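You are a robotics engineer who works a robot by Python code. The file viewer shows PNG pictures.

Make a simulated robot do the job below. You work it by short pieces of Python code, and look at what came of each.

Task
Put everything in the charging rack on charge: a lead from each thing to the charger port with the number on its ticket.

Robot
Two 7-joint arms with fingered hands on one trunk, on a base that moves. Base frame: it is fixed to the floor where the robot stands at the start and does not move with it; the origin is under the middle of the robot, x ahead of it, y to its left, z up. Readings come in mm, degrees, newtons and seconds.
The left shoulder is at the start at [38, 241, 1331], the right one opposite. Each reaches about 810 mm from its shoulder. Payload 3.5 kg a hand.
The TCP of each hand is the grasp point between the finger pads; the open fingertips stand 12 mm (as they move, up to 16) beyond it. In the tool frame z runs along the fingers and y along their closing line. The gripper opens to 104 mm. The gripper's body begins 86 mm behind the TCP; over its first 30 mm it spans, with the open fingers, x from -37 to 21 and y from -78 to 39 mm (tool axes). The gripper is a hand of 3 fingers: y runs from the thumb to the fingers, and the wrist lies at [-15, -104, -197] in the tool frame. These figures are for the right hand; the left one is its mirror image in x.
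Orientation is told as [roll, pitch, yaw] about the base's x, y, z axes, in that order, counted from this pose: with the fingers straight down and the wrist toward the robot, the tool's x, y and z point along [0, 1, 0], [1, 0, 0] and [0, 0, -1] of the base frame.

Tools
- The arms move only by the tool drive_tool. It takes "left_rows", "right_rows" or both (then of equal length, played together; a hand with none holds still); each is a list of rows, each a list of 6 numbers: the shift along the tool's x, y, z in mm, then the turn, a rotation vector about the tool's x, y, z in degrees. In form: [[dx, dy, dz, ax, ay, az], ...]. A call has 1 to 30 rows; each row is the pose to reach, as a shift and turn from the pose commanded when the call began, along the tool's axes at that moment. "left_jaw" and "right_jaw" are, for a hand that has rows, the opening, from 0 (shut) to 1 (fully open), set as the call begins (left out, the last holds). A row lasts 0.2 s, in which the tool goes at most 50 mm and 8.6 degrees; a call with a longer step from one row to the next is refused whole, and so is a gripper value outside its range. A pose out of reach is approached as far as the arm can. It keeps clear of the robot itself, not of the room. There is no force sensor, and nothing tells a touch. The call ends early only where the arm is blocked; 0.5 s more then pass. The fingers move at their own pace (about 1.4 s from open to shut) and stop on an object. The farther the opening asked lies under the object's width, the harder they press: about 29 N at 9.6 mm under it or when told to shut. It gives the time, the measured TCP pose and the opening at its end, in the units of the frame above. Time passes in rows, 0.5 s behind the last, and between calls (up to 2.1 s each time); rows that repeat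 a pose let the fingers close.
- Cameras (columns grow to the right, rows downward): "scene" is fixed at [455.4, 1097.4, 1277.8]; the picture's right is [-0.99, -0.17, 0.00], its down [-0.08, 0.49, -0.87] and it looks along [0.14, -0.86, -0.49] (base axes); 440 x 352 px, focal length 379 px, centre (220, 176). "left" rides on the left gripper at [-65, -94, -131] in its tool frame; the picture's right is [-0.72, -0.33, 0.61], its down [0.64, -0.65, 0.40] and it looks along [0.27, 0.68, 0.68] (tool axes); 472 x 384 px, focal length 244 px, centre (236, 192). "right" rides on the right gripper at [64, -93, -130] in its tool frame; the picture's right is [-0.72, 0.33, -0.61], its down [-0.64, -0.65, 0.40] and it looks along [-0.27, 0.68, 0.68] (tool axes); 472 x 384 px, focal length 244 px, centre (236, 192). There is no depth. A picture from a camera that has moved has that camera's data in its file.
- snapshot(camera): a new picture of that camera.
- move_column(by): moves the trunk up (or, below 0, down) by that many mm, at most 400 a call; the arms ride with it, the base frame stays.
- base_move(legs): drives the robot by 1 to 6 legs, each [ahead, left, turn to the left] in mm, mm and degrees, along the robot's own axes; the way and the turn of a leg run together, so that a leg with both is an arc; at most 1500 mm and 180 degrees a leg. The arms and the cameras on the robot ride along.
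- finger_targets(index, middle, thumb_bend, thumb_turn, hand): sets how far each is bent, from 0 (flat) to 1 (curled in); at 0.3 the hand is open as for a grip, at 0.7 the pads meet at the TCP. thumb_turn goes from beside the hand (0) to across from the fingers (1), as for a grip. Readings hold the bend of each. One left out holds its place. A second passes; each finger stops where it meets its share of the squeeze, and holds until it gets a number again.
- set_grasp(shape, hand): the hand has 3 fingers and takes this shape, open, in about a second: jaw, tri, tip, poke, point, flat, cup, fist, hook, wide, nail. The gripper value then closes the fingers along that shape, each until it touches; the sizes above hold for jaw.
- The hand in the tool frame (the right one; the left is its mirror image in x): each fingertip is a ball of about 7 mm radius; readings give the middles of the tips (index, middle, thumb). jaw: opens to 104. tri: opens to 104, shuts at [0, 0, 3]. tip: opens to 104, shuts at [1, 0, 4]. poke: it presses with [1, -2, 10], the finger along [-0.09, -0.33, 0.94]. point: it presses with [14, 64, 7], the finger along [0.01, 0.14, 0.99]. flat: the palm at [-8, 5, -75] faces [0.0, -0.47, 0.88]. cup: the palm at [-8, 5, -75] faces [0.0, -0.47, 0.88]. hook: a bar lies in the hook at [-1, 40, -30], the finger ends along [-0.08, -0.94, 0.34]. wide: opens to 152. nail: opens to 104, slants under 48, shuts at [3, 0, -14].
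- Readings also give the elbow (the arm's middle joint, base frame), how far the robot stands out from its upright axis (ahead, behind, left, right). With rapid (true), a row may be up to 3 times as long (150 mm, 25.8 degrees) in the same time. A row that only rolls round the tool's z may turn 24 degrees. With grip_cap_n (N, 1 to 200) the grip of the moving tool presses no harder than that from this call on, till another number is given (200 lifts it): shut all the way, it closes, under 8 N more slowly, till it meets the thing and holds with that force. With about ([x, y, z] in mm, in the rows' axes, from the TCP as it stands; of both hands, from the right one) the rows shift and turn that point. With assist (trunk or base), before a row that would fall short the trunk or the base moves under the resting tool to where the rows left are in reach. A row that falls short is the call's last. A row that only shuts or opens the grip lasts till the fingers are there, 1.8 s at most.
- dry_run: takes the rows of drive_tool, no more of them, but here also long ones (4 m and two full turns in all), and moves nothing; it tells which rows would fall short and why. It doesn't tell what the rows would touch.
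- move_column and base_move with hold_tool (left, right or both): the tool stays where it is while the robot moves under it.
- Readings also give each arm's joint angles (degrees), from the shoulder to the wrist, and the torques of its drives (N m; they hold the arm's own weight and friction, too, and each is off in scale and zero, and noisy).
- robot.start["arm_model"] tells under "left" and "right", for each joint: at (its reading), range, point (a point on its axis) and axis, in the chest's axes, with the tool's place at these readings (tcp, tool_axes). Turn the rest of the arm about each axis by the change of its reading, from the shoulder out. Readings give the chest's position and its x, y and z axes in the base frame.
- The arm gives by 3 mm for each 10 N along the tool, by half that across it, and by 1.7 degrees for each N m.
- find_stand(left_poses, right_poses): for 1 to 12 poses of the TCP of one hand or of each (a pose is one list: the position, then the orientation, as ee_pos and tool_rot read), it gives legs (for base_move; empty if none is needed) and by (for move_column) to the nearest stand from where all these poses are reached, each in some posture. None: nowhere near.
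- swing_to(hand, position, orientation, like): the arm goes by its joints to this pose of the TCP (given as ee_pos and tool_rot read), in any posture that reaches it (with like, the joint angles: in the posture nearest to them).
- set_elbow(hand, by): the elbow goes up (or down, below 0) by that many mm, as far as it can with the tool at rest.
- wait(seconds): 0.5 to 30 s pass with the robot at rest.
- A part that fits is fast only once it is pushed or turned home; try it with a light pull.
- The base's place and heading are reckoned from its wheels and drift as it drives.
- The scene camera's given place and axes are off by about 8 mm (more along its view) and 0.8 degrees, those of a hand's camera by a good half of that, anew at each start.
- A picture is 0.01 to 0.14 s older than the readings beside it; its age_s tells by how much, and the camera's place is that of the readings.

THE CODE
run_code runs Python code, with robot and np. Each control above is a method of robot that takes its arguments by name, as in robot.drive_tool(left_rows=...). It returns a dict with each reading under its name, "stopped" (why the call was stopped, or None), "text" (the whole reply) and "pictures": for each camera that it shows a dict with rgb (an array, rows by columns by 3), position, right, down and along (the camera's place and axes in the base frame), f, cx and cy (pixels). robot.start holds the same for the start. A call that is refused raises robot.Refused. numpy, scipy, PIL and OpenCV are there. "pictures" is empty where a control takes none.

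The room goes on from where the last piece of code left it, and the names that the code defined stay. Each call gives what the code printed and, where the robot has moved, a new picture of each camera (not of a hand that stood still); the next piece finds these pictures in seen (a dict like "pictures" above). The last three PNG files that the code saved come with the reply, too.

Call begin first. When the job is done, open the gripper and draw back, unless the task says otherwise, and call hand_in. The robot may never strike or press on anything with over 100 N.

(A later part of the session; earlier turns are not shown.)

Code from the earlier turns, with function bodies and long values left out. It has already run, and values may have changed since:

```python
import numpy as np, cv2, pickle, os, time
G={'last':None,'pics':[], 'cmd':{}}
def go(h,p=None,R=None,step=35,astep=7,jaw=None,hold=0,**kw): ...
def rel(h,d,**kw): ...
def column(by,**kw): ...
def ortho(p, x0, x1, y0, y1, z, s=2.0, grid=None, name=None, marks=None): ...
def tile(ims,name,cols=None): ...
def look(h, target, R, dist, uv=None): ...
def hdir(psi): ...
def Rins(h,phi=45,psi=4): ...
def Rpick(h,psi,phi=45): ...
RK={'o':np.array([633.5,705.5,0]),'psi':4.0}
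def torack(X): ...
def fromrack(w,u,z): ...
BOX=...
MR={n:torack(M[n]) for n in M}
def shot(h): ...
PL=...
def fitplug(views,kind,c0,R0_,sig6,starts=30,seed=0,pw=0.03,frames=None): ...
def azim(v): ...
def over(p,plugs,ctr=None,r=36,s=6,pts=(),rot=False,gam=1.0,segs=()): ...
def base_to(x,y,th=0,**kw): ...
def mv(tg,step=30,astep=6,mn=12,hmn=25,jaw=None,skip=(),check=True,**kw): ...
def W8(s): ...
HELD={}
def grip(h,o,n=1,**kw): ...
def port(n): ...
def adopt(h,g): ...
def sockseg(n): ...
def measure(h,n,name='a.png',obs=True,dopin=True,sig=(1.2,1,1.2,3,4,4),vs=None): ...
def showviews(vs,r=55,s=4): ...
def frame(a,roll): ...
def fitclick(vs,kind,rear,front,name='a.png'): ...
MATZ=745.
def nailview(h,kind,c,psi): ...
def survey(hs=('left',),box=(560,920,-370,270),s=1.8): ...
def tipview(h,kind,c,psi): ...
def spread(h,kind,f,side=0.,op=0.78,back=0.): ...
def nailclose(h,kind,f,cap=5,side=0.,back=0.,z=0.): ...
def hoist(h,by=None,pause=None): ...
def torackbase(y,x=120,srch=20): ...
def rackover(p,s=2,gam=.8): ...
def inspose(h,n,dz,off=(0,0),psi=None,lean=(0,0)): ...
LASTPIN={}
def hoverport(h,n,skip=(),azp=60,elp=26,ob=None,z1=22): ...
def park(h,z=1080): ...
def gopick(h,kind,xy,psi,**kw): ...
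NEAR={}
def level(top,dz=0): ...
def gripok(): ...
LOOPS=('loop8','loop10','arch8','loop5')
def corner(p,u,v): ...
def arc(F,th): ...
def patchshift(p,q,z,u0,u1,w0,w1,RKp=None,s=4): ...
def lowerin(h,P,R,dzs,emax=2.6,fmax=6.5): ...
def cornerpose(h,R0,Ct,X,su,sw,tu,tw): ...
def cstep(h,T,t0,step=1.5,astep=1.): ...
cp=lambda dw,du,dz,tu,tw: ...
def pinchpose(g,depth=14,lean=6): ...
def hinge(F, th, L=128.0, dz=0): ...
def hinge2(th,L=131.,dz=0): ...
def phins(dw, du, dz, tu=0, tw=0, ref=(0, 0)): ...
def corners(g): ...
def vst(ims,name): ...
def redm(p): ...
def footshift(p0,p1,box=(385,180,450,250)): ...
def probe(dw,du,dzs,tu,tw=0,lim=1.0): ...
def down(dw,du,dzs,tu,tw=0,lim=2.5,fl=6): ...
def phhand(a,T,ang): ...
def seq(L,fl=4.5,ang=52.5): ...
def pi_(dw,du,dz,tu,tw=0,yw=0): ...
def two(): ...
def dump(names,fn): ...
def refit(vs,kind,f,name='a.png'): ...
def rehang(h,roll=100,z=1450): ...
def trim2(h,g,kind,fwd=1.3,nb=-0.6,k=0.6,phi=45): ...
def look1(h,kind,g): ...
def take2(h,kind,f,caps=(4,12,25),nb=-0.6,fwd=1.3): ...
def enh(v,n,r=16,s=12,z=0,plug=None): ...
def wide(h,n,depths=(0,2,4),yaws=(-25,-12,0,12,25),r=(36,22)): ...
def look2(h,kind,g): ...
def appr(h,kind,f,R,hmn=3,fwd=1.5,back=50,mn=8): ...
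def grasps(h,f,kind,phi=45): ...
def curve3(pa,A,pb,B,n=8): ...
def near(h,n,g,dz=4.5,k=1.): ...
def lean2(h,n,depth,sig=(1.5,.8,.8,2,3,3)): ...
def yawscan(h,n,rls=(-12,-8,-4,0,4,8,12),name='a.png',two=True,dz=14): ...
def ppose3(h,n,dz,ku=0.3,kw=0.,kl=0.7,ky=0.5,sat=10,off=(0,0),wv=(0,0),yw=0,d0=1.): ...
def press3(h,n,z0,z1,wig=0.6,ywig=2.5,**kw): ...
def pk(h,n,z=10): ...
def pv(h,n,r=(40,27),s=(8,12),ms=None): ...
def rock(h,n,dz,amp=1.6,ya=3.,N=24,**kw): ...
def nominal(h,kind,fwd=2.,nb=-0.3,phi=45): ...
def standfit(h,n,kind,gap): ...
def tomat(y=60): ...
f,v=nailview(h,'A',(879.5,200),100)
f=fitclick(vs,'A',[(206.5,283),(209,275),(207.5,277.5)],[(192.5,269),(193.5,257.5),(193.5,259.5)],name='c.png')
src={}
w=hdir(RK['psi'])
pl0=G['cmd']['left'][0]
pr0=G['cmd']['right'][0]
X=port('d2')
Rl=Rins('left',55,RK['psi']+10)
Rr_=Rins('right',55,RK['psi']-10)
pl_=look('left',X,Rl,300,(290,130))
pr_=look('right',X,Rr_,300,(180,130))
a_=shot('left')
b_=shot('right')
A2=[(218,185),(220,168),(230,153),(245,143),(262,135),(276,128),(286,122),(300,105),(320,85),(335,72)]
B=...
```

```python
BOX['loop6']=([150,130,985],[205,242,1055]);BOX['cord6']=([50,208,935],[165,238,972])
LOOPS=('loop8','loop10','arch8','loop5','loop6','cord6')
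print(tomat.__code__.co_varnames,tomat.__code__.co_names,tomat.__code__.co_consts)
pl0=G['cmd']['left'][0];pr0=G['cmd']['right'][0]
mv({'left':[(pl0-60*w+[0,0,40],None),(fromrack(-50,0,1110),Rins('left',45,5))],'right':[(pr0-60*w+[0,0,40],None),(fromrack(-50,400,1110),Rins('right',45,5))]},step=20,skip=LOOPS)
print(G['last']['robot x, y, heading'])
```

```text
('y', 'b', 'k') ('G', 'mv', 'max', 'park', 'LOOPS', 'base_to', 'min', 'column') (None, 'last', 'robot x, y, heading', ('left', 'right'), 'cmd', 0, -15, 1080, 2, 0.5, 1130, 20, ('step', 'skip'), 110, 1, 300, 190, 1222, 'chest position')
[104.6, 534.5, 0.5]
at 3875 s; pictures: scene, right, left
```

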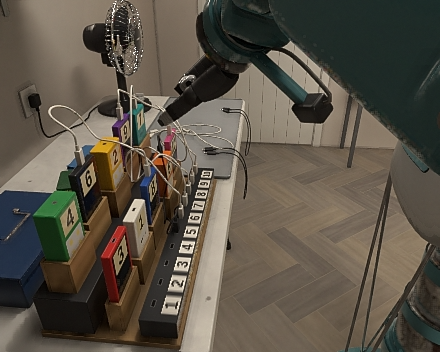

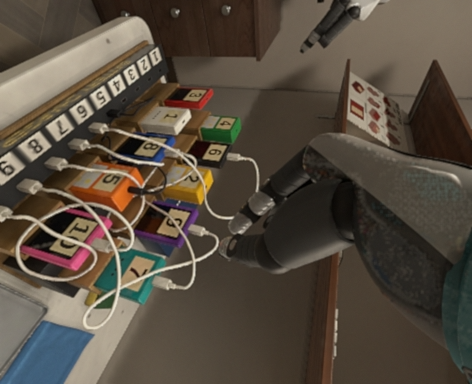

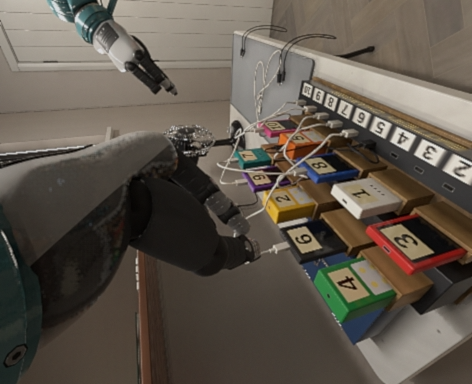

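```python
tomat(0)
print(G['last']['robot x, y, heading'],G['last']['chest position'])
Rl=Rins('left',65,0);Rr_=Rins('right',65,0)
pl_=look('left',[790,90,750],Rl,400,(290,130));pr_=look('right',[790,-100,750],Rr_,400,(180,130))
print(pl_,pr_)
mv({'left':(pl_,Rl),'right':(pr_,Rr_)},step=20)
W8(.5);survey(('left','right'),box=(620,960,-300,270),s=2.4)
```

```text
[188.9, -5.3, 0.8] [230.5, -5.2, 1222.6]
[808.31 290.66 911.67] [ 809.03 -299.53  915.37]
Traceback (most recent call last):
  File "code543", line 6, in <module>
    mv({'left':(pl_,Rl),'right':(pr_,Rr_)},step=20)
    ~~^^^^^^^^^^^^^^^^^^^^^^^^^^^^^^^^^^^^^^^^^^^^^
Exception: clearance left (-22.2, 'loop10', 9)
at 3882 s; pictures: scene, right, left
```

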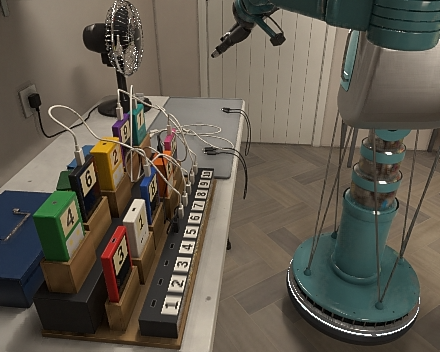

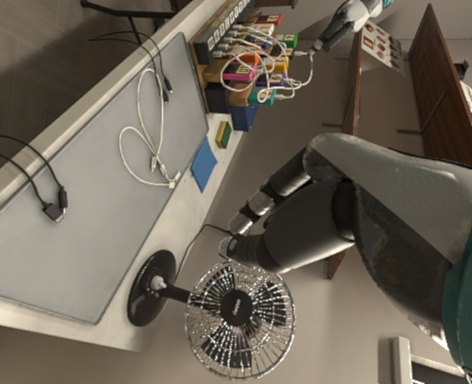

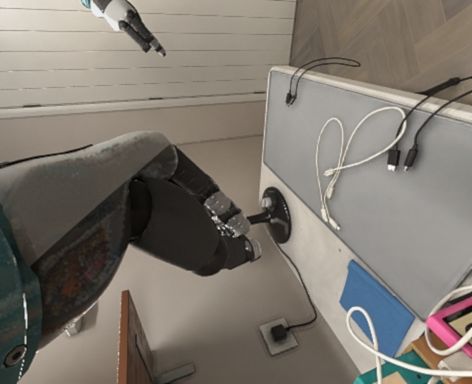

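```python
Rr_=Rins('right',65,0)
pr_=look('right',[790,70,750],Rr_,330,(185,135));print(pr_)
mv({'right':(pr_,Rr_)},step=20)
W8(.5);survey(('left','right'),box=(620,960,-300,270),s=2.4)
```

```text
[817.42 -78.32 867.45]
at 3887 s; pictures: scene, right, a.png, b.png
```

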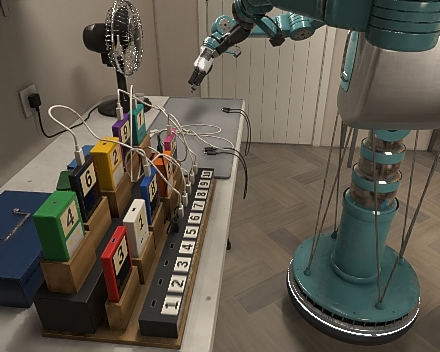

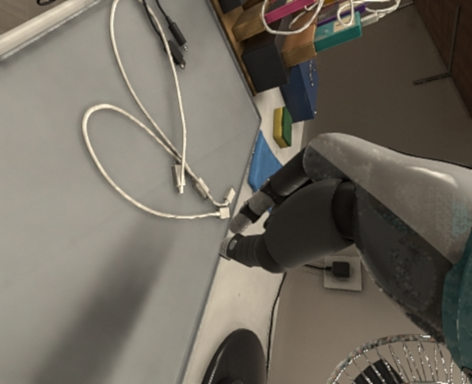

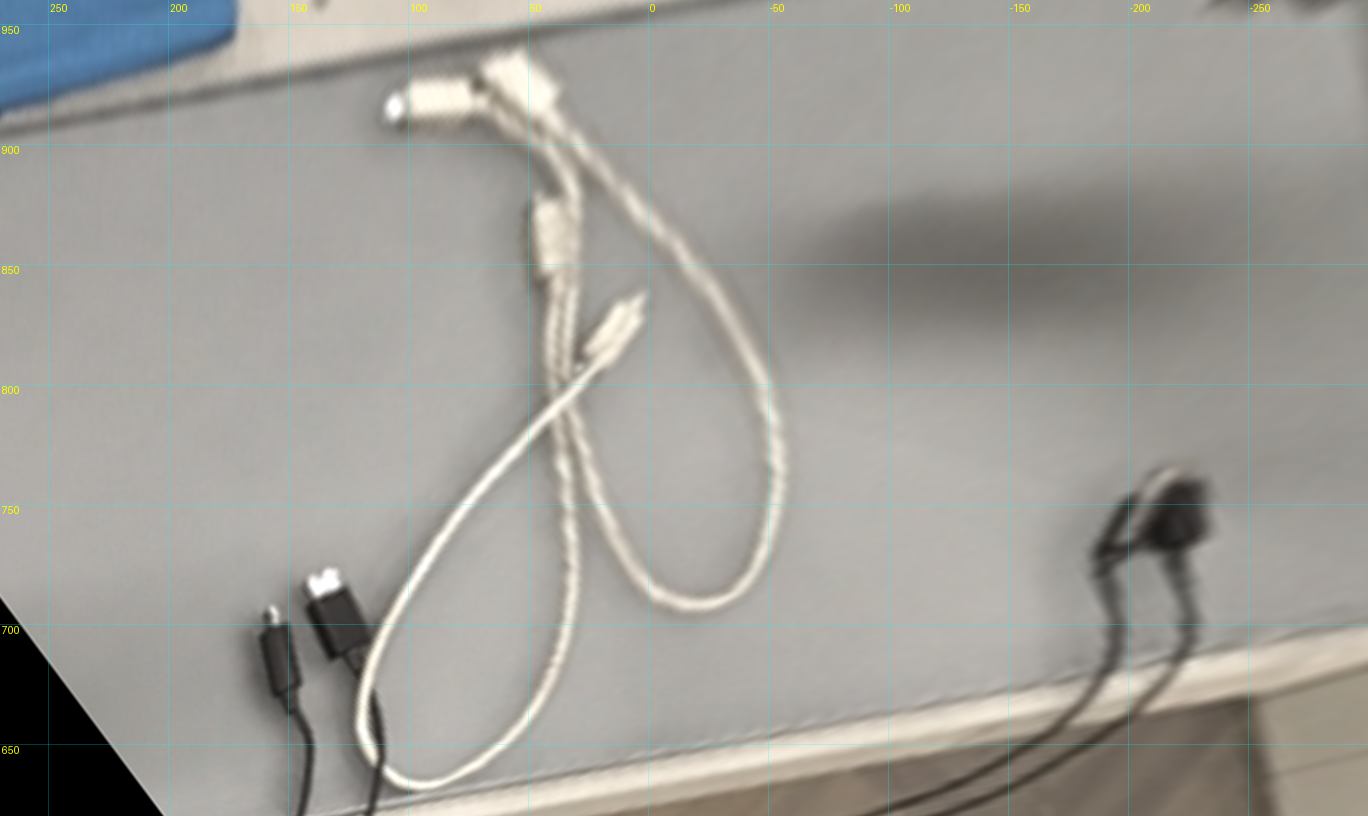

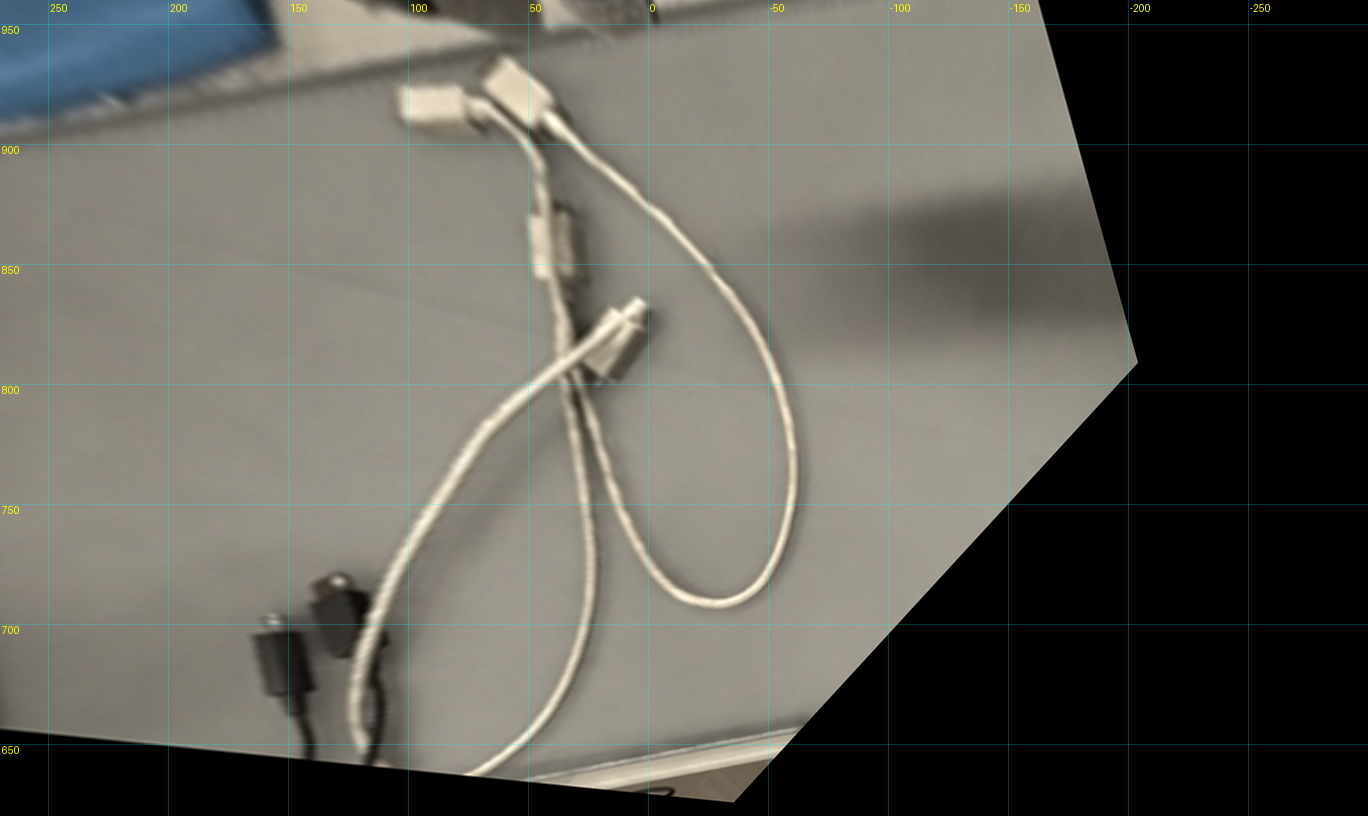

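```python
h='left';o='right';kind='B'
mv({'right':(G['cmd']['right'][0]+[-120,-60,200],None)},step=25)
gopick(h,kind,(738,-198),-35)
print(G['last']['robot x, y, heading'])
f,v=tipview(h,kind,(738,-198),-35)
tile([over(v,[(kind,f[0],f[1])],r=60,s=6,gam=.55),over(v,[],f[0],r=60,s=6,gam=.55)],'a.png');ortho(v,680,790,-260,-150,750,6,10,'b.png')
```

```text
stand (21, (240, np.float64(-438.0), 0), array([ 36,  25, -53,  87,   1, -94,  99]))
Traceback (most recent call last):
  File "code545", line 3, in <module>
    gopick(h,kind,(738,-198),-35)
    ~~~~~~^^^^^^^^^^^^^^^^^^^^^^^
Exception: dry: left hand would fall short: row 6, 7, 8, 9, 10, 11, 12, 13 (row 6: joint 4 at its end (1 is at the shoulder); short by 3.0 mm and 3.0 degrees; another posture of the arm reaches the last pose; with assist the robot looks for a place from which the rows are in reach)
at 3889 s; pictures: scene, right
```

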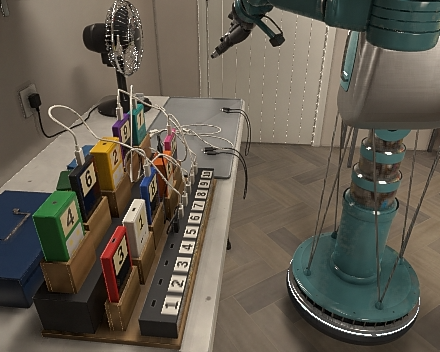

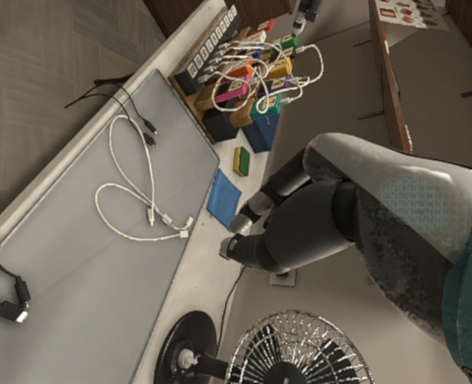

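```python
mv({'right':park('right',1130)},step=25)
base_to(230,-420)
c=np.array([738,-198,749.]);R=Rpick(h,-35,0)
print(G['last']['robot x, y, heading'],G['cmd']['left'][0],np.round(G['last']['left_joint angles']))
f,v=tipview(h,kind,(738,-198),-35)
tile([over(v,[(kind,f[0],f[1])],r=60,s=6,gam=.55),over(v,[],f[0],r=60,s=6,gam=.55)],'a.png');ortho(v,680,790,-260,-150,750,6,10,'b.png')
```

```text
[231.5, -421.0, 0.6] [ 671.6 -160.2 1069. ] [ 38.  86. -30. 134.  91. -38. -61.]
plug [ 738.31 -200.55  750.25] -29.8 3.09
at 3900 s; pictures: scene, right, left, a.png, b.png
```

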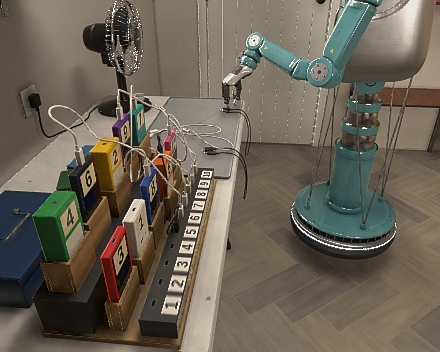

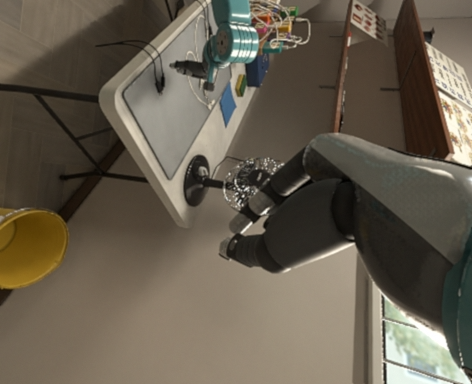

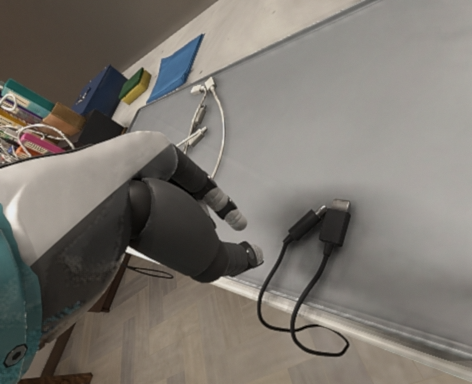

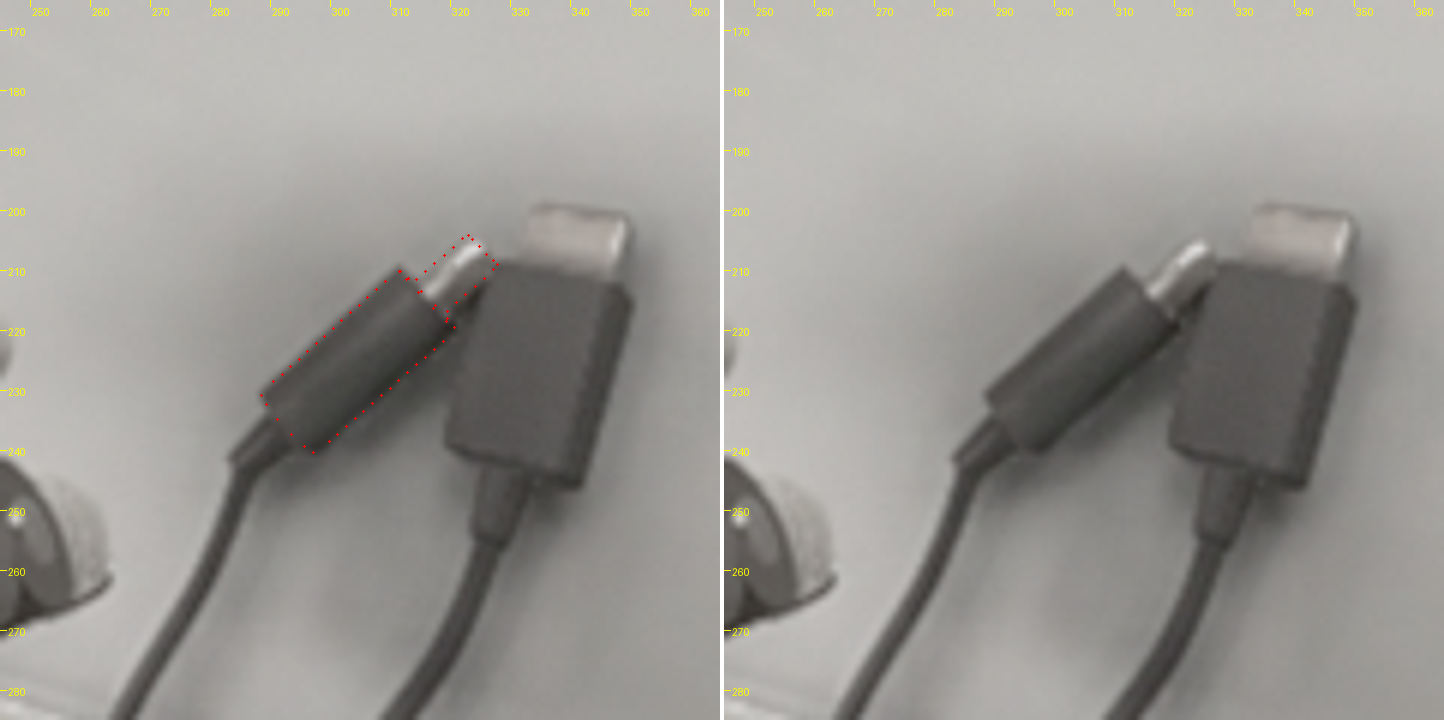

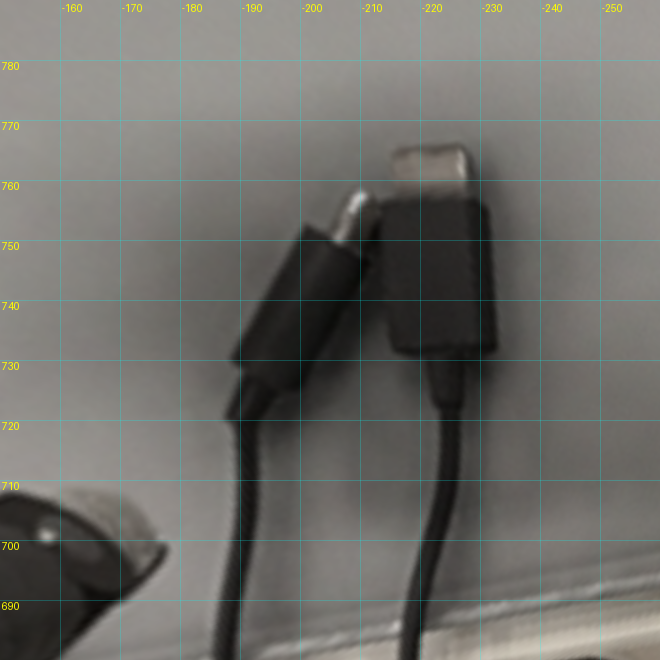

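```python
psi=azim(f[1][:,0]);R=Rpick(h,psi,0);c=f[0]-11*f[1][:,0];c[2]=MATZ+12.5
mv({h:(c+[0,0,20],R)},mn=-20,step=10);G['contact'][h]=True;r=go(h,c,R,step=3);print('err',(G['meas'][h][0]-G['cmd'][h][0]).round(1))
v1=shot(h)
go(h,c+7*f[1][:,0],R,step=2)
grip(h,0.26);go(h,c+13*f[1][:,0],R,step=2);grip(h,0.38)
v2=shot(h)
rel(h,[0,0,40],step=10);G['contact'][h]=False
f,v=nailview(h,kind,f[0],psi)
tile([over(x,[(kind,f[0],f[1])],r=60,s=4,gam=.55) for x in (v1,v2,v)],'a.png')
```

```text
err [-0.2  1.8 -1. ]
plug [ 737.76 -201.24  750.25] -29.6 3.11
at 3911 s; pictures: scene, left, a.png
```

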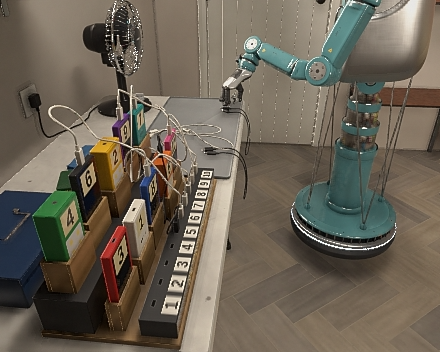

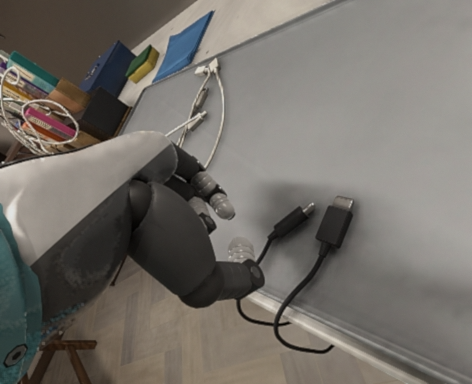

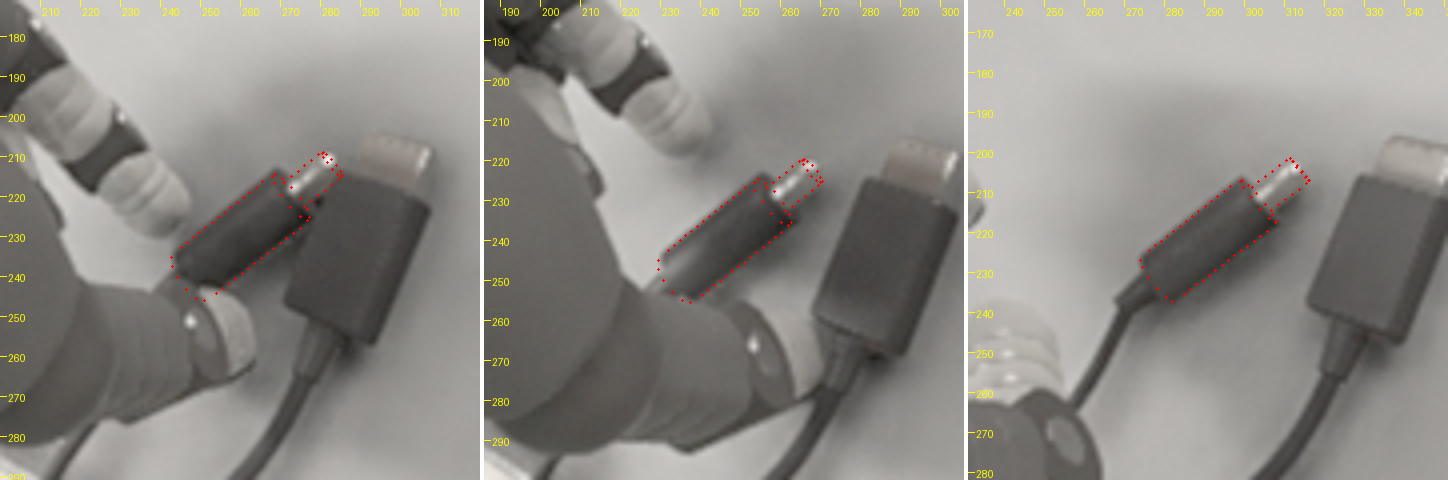

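```python
rel(h,[0,0,25]);f,v=tipview(h,kind,f[0],azim(f[1][:,0]))
spread(h,kind,f,op=0.64,back=-2)
f,v=nailview(h,kind,f[0],azim(f[1][:,0]))
tile([over(v,[(kind,f[0],f[1])],r=70,s=5,gam=.55)],'a.png')
```

```text
plug [ 738.2  -201.35  750.25] -29.4 3.05
err [-0.9  0.3  0.3]
plug [ 738.22 -200.72  750.25] -28.7 3.01
at 3924 s; pictures: scene, left, a.png
```

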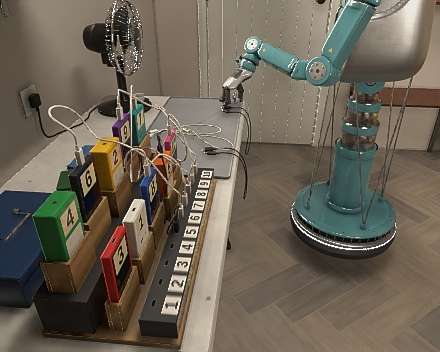

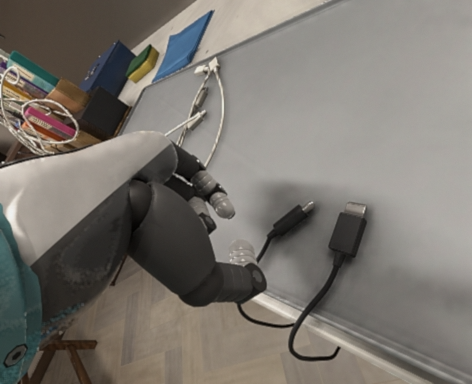

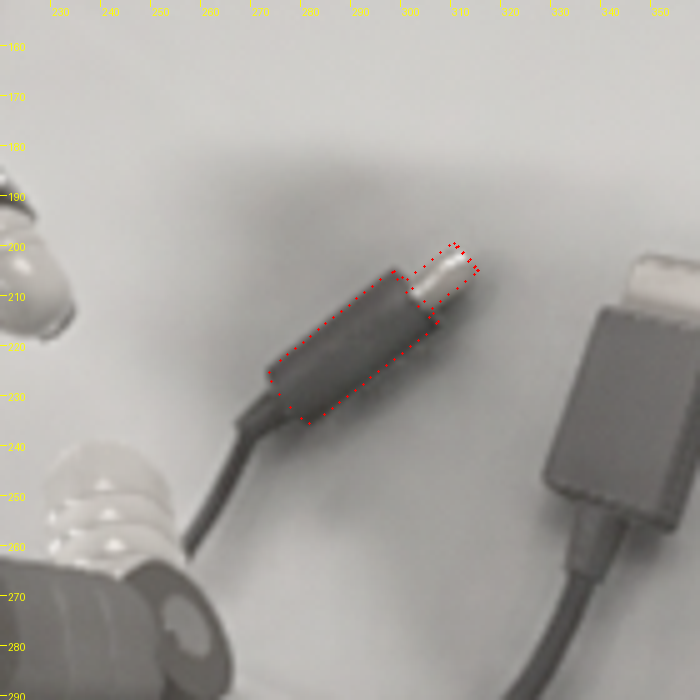

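```python
ims=nailclose(h,kind,f,back=1.5);tile(ims,'a.png')
```

```text
touch -3.6 err [-0.7  1.   2.1] F [-1.  1.  5.]
in hand [ -3.2  -0.8 -12.4] [-1.    0.02  0.08] 3.18 [[-4.2, 9.7, -14.1], [-1.2, -11.5, -14.6]]
at 3931 s; pictures: scene, left, a.png
```

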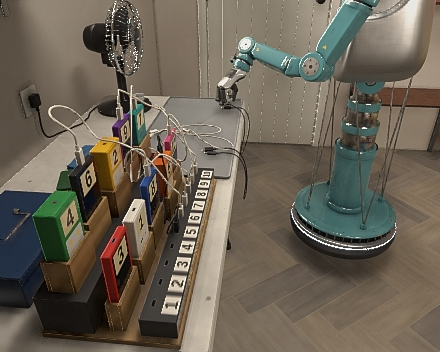

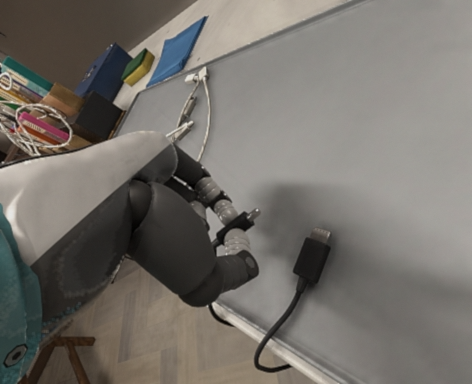

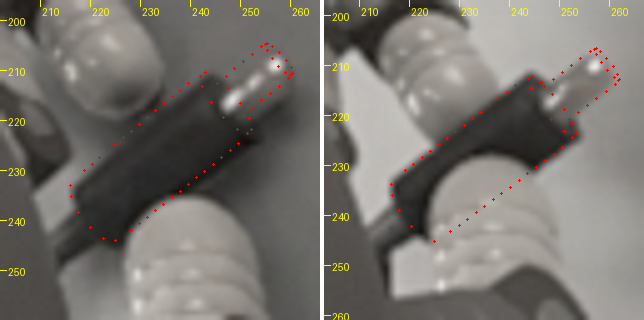

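```python
v=shot(h);T=v['T']
g=fitplug([v],'B',T[0]+T[1]@np.array([-3.2,-.8,-12.4]),T[1]@frame(np.array([-1,.02,.08]),0),[.7,.5,.7,0,2,2],10)
HELD[h]=('B',T[1].T@(g[0]-T[0]),T[1].T@g[1]);print(HELD[h])
vs=hoist(h);showviews(vs)
```

```text
('B', array([ -3.25,  -0.94, -12.57]), array([[-1.  ,  0.01, -0.09],
       [ 0.02,  0.99, -0.15],
       [ 0.09, -0.15, -0.98]]))
top open 5.4 [[-4.3, 7.7, -13.9], [-2.3, -12.0, -15.1]]
at 3967 s; pictures: scene, right, left, a.png
```

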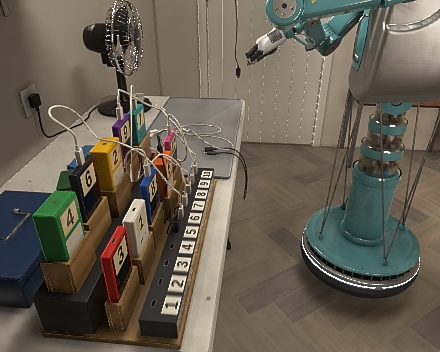

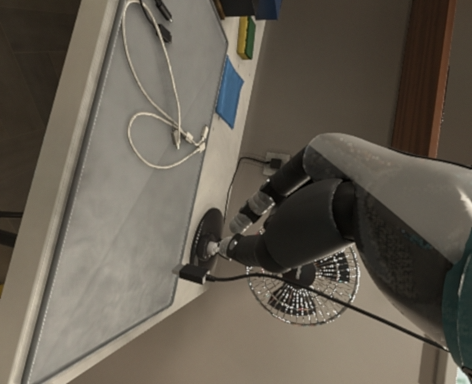

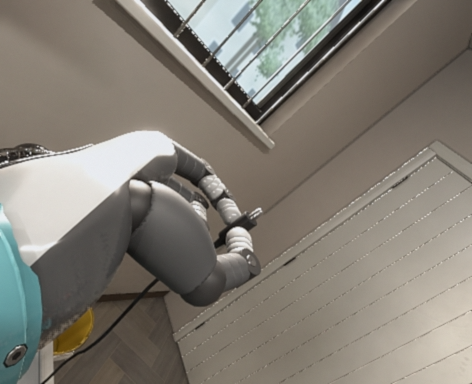

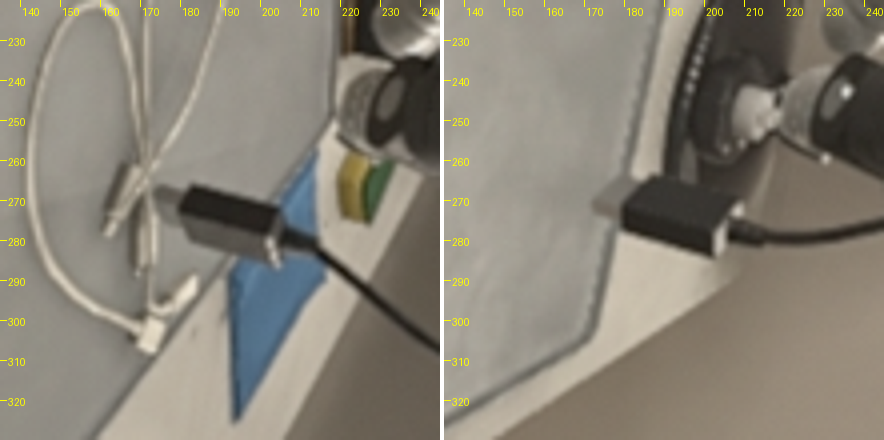

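```python
f=fitclick(vs,'A',[(204,279),(205,277)],[(181,273),(182,271)])
L=grasps(o,f,'A')
```

```text
A L 24.8 [0.24, 0.24] [0.14, 0.15] c [ 690.94 -189.28  905.17] axis [ 0.03 -0.01 -1.  ] az -53 [3.0, 3.26, 3.32, 3.15, 2.77, 2.68] 3.37
1 [ -43.    1. -143.] z [-0.41  0.55 -0.73] ik 133.6 5 clr (99.2, 'fan', 8) hh 311
-1 [-47.  -1.  37.] z [ 0.45 -0.57 -0.69] ik 0.0 15 clr (143.5, 'table', 11) hh 281
at 3967 s; pictures: a.png
```

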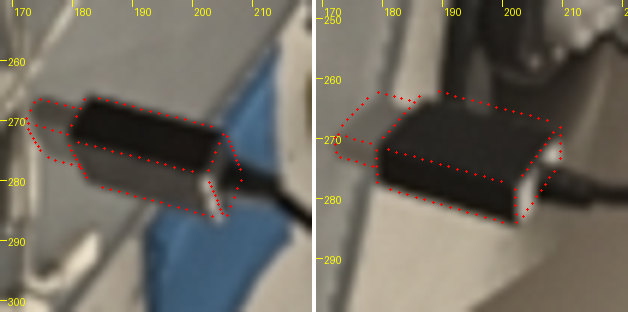

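```python
NEAR[o]=L[1]; take2(o,'A',f,nb=-0.3,fwd=1.5); gripok()
```

```text
pred {'fwd': 1.7, 'y': 0.4, 'n': 1.2, 'phi': 45.1, 'skew': -0.1, 'roll': -0.0} 
seen {'fwd': 0.0, 'y': 4.3, 'n': 0.7, 'phi': 44.1, 'skew': -2.2, 'roll': 8.2} 3.04
seen {'fwd': 1.7, 'y': 1.4, 'n': 0.6, 'phi': 43.4, 'skew': -0.9, 'roll': 5.9} 3.57
right {'fwd': 1.6, 'y': 0.4, 'n': -0.8, 'phi': 44.0, 'skew': -2.8, 'roll': 4.1} 2.45
8.9 [[0.6, 12.0, 4.2], [-7.9, -2.2, -59.1], [0.3, -12.1, 2.7]]
left [-4.4, 8.2, -14.6] [-4.4, -13.0, -15.4]
right [0.6, 12.0, 4.2] [0.3, -12.1, 2.7]
at 3979 s; pictures: scene, right, a.png
```

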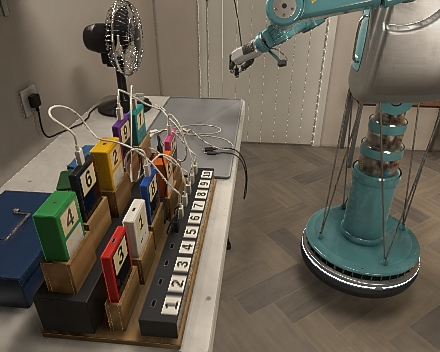

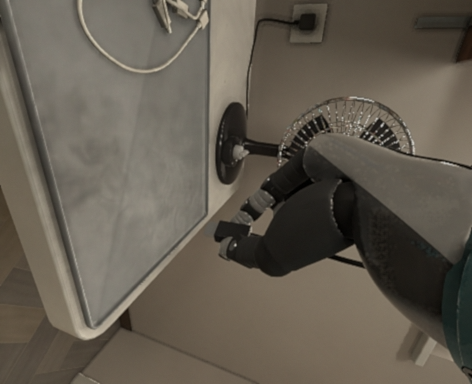

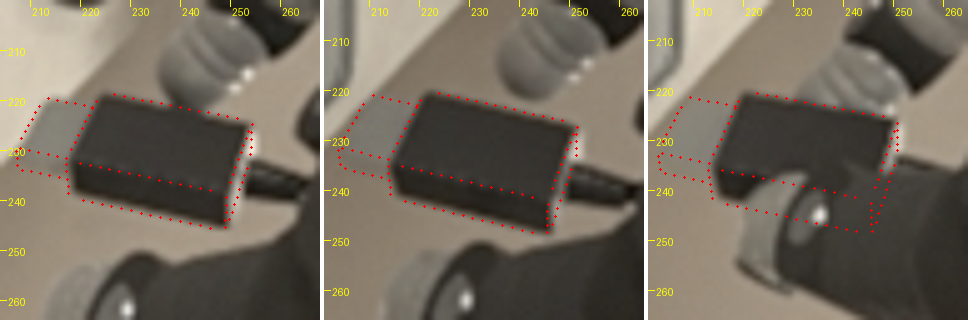

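```python
level('left');column(60);gripok()
vs=torackbase(615,105,25);gripok()
w=hdir(RK['psi']); uu=-hdir(RK['psi']+90)
tile([rackover(v) for v in vs],'a.png');print(G['last']['chest position'],[torack(G['cmd'][q][0]) for q in ('left','right')])
```

```text
left [-4.4, 8.2, -14.6] [-4.4, -13.0, -15.4]
right [0.6, 12.0, 4.2] [0.3, -12.1, 2.7]
reloc n 11 shift [-10.41  -3.68   0.44   0.45] err med/max 0.22 0.47
reloc n 11 shift [-0.   -0.02  0.03  0.02] err med/max 0.23 0.45
{'o': array([580.12, 752.11,   1.14]), 'psi': np.float64(10.801334400678728)}
left [-4.4, 8.2, -14.6] [-4.2, -12.1, -14.5]
right [0.6, 12.0, 4.2] [0.3, -12.1, 2.7]
[132.4, 614.1, 1282.1] [array([   5.99,   -5.37, 1128.86]), array([ -46.25,  270.63, 1130.06])]
at 3998 s; pictures: scene, right, left, a.png
```

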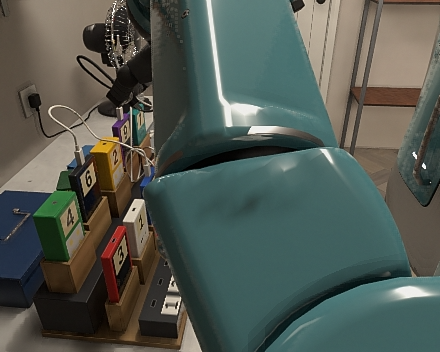

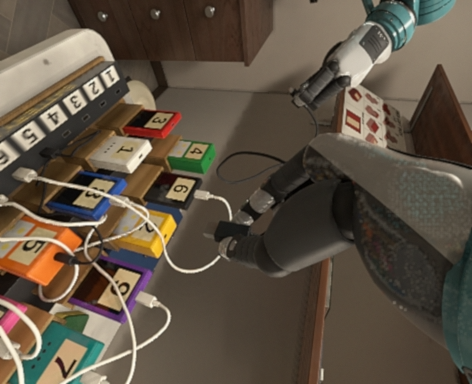

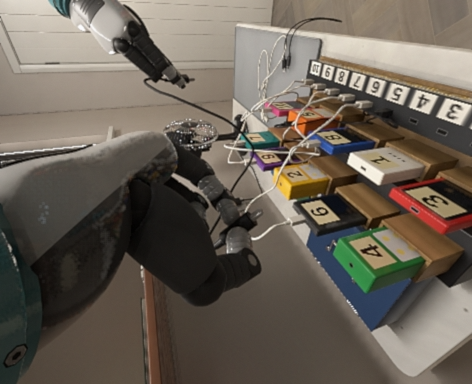

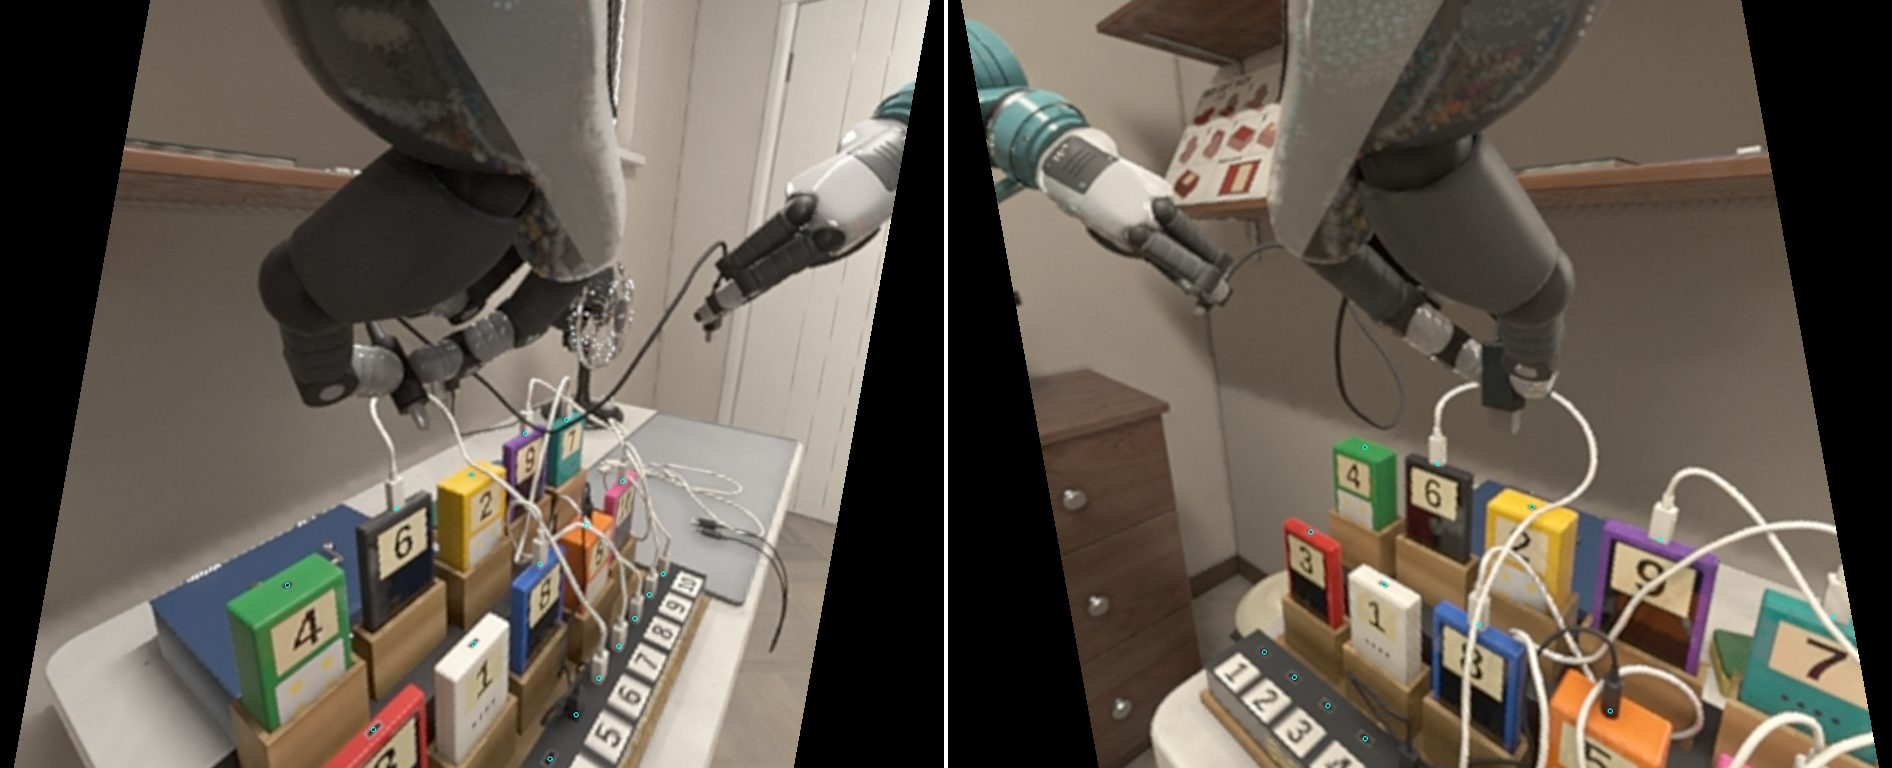

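```python
h='right';o='left';n='p4'
pl0=G['cmd']['left'][0];pr0=G['cmd']['right'][0]
mv({'left':(fromrack(-80,-20,1060),None),'right':(fromrack(-110,220,1000),None)},step=20)
LASTPIN.clear(); g=hoverport(h,n,skip=LOOPS,azp=65,elp=24)
```

```text
Traceback (most recent call last):
  File "code555", line 3, in <module>
    mv({'left':(fromrack(-80,-20,1060),None),'right':(fromrack(-110,220,1000),None)},step=20)
    ~~^^^^^^^^^^^^^^^^^^^^^^^^^^^^^^^^^^^^^^^^^^^^^^^^^^^^^^^^^^^^^^^^^^^^^^^^^^^^^^^^^^^^^^^
Exception: dry: left hand would fall short: row 7, 8 (row 7: joint 4 at its end (1 is at the shoulder); short by 7.0 mm and 0.0 degrees; the last pose is in reach with the trunk moved by 50.0 mm; with assist the robot looks for a place from which the rows are in reach)
at 3998 s; pictures: scene
```

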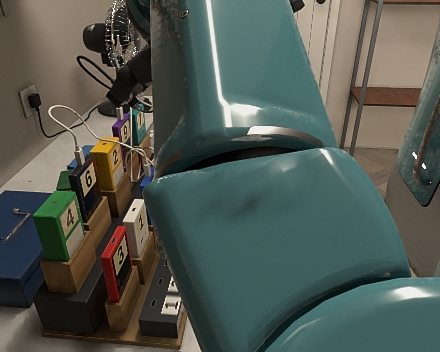

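```python
mv({'left':(fromrack(-45,0,1030),None),'right':(fromrack(-90,220,980),None)},step=20)
LASTPIN.clear(); g=hoverport(h,n,skip=LOOPS,azp=65,elp=24)
```

```text
obs [590.23 779.43 890.09] el,az,D,clr,hh,los,phi,dps [27, 64, 320, 25, 84, 11, 45, 0]
p4 tip(w,u,z) [-0.83 -0.   11.49] pred [-0.1  0.2 10.2] lean(w,u) -0.6 0.1 yaw -0.4 sc 2.24 pins [[-0.1, 0.6, 1.0], [-0.6, -0.9, 0.7]]
{'fwd': 0.3, 'y': 0.7, 'n': -1.2, 'phi': 43.2, 'skew': -2.9, 'roll': 4.5}
at 4006 s; pictures: scene, right, left, a.png
```

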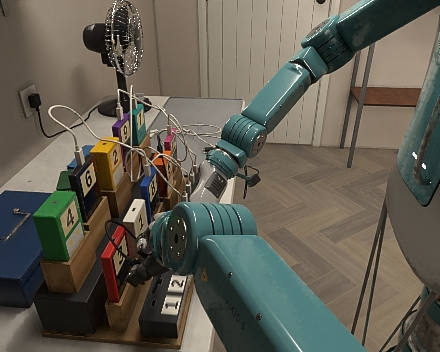

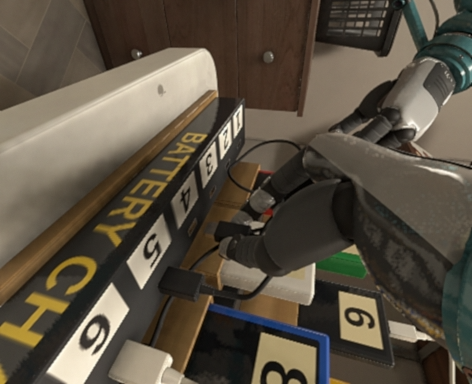

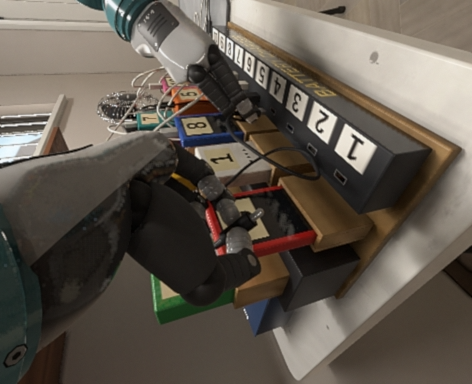

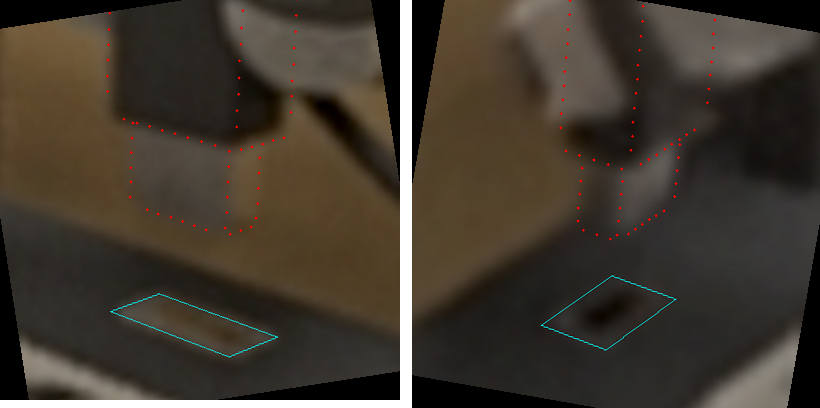

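```python
adopt(h,g)
mv({h:inspose(h,n,5)},step=3,check=False);W8(.5)
g=yawscan(h,n)
```

```text
no pin in left
-12 [ 0.6 -0.5  5.2] lean 0.3 -2.0 yaw 11.8 2.11
-8 [ 0.4 -0.1  5.2] lean 0.3 -0.9 yaw 7.9 2.17
-4 [ 0.3 -0.   5.2] lean -0.4 -0.2 yaw 4.0 2.21
0 [0.1 0.4 5.2] lean -0.9 1.3 yaw 0.0 2.3
4 [0.2 0.5 5.2] lean -0.3 1.3 yaw -4.0 2.31
8 [0.3 0.7 5.3] lean 0.2 2.5 yaw -7.9 2.28
12 [0.1 1.1 5.3] lean 0.0 3.2 yaw -11.8 2.11
=> tip [0.2 0.5 5.2] yaw -3.0 [[0.6, 12.0, 4.2], [0.0, -11.1, 3.1]] [[0.3, 0.4, 1.3], [-0.6, -0.9, 0.7]]
at 4007 s; pictures: scene, right, a.png
```

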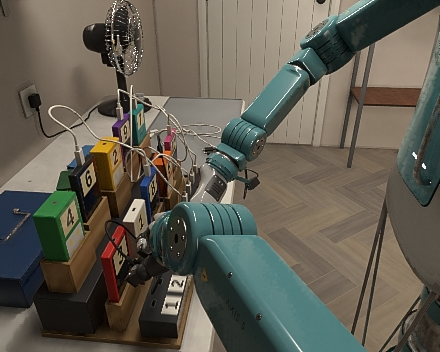

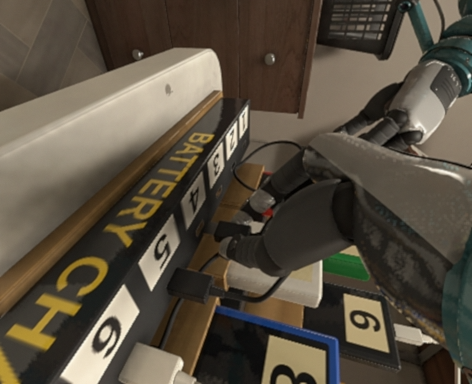

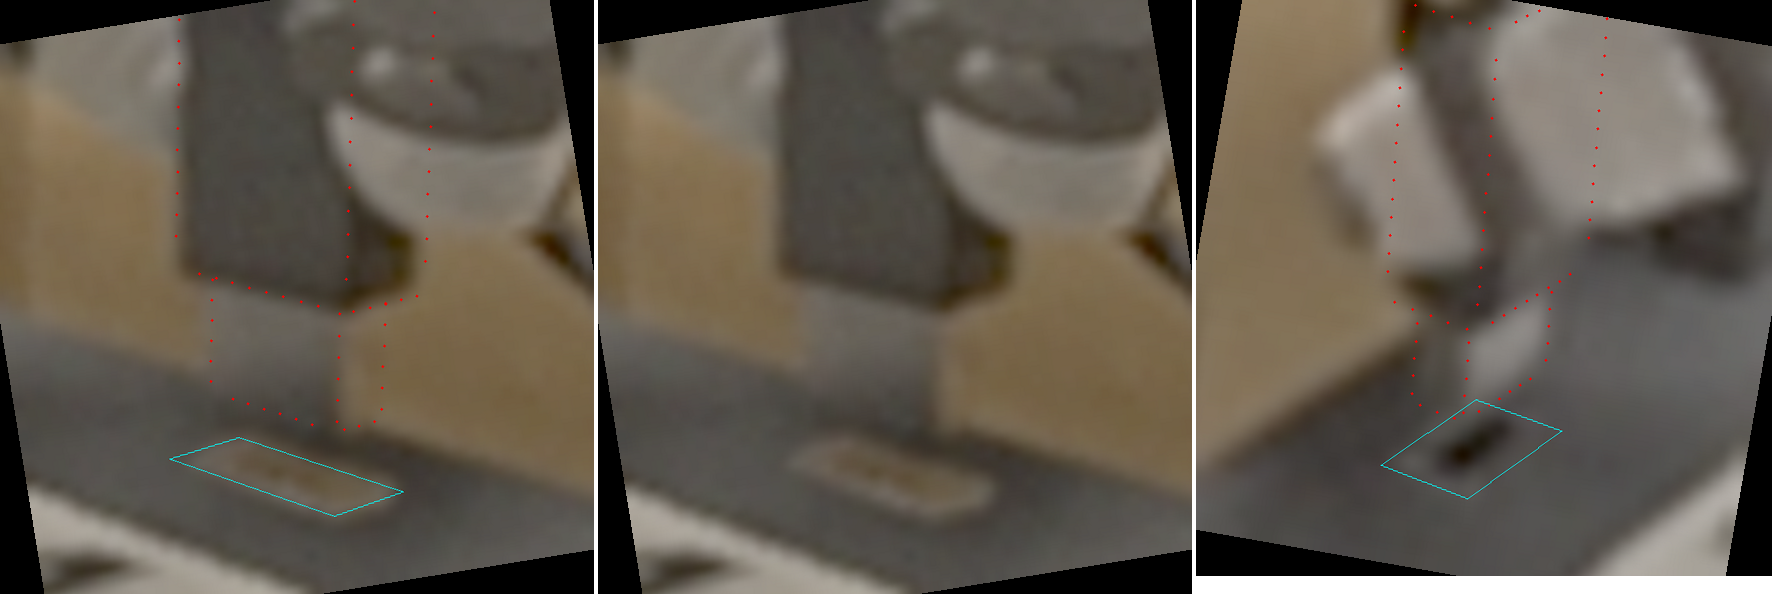

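```python
adopt(h,g)
mv({h:inspose(h,n,4)},step=3,check=False);W8(.5)
g,vs=measure(h,n,name=None,sig=(.8,.7,.8,1,2,2))
kw_=dict(ku=0.22,kl=0.55,ky=0.3,sat=9,d0=2.)
e=torack(g[0]+g[1][:,0]*(PL['A']['L']/2+PL['A']['tl']))-MR[n]
if np.abs(e[:2]).max()<0.7:
    press3(h,n,1.5,-6.5,ywig=2.5,wig=0.7,**kw_);rock(h,n,-7,**kw_);vs=pv(h,n)
else:
    print('off',e)
```

```text
no pin in left
p4 tip(w,u,z) [0.19 0.65 3.29] pred [-0.1  0.1  3.9] lean(w,u) 0.2 0.5 yaw -0.1 sc 2.26 pins [[0.5, -0.1, 0.8], [-0.6, -0.9, 0.7]]
dz -6.5 err [0.3 0.3 3.1] F [-1. -1.  8.] [[1.2, 12.7, 4.8], [-2.5, -10.6, 2.4]]
rock -7 err [1.7 1.  2.6] F [1. 3. 4.] [[1.2, 12.7, 4.8], [-3.0, -10.4, 2.2]]
at 4018 s; pictures: scene, right, a.png
```

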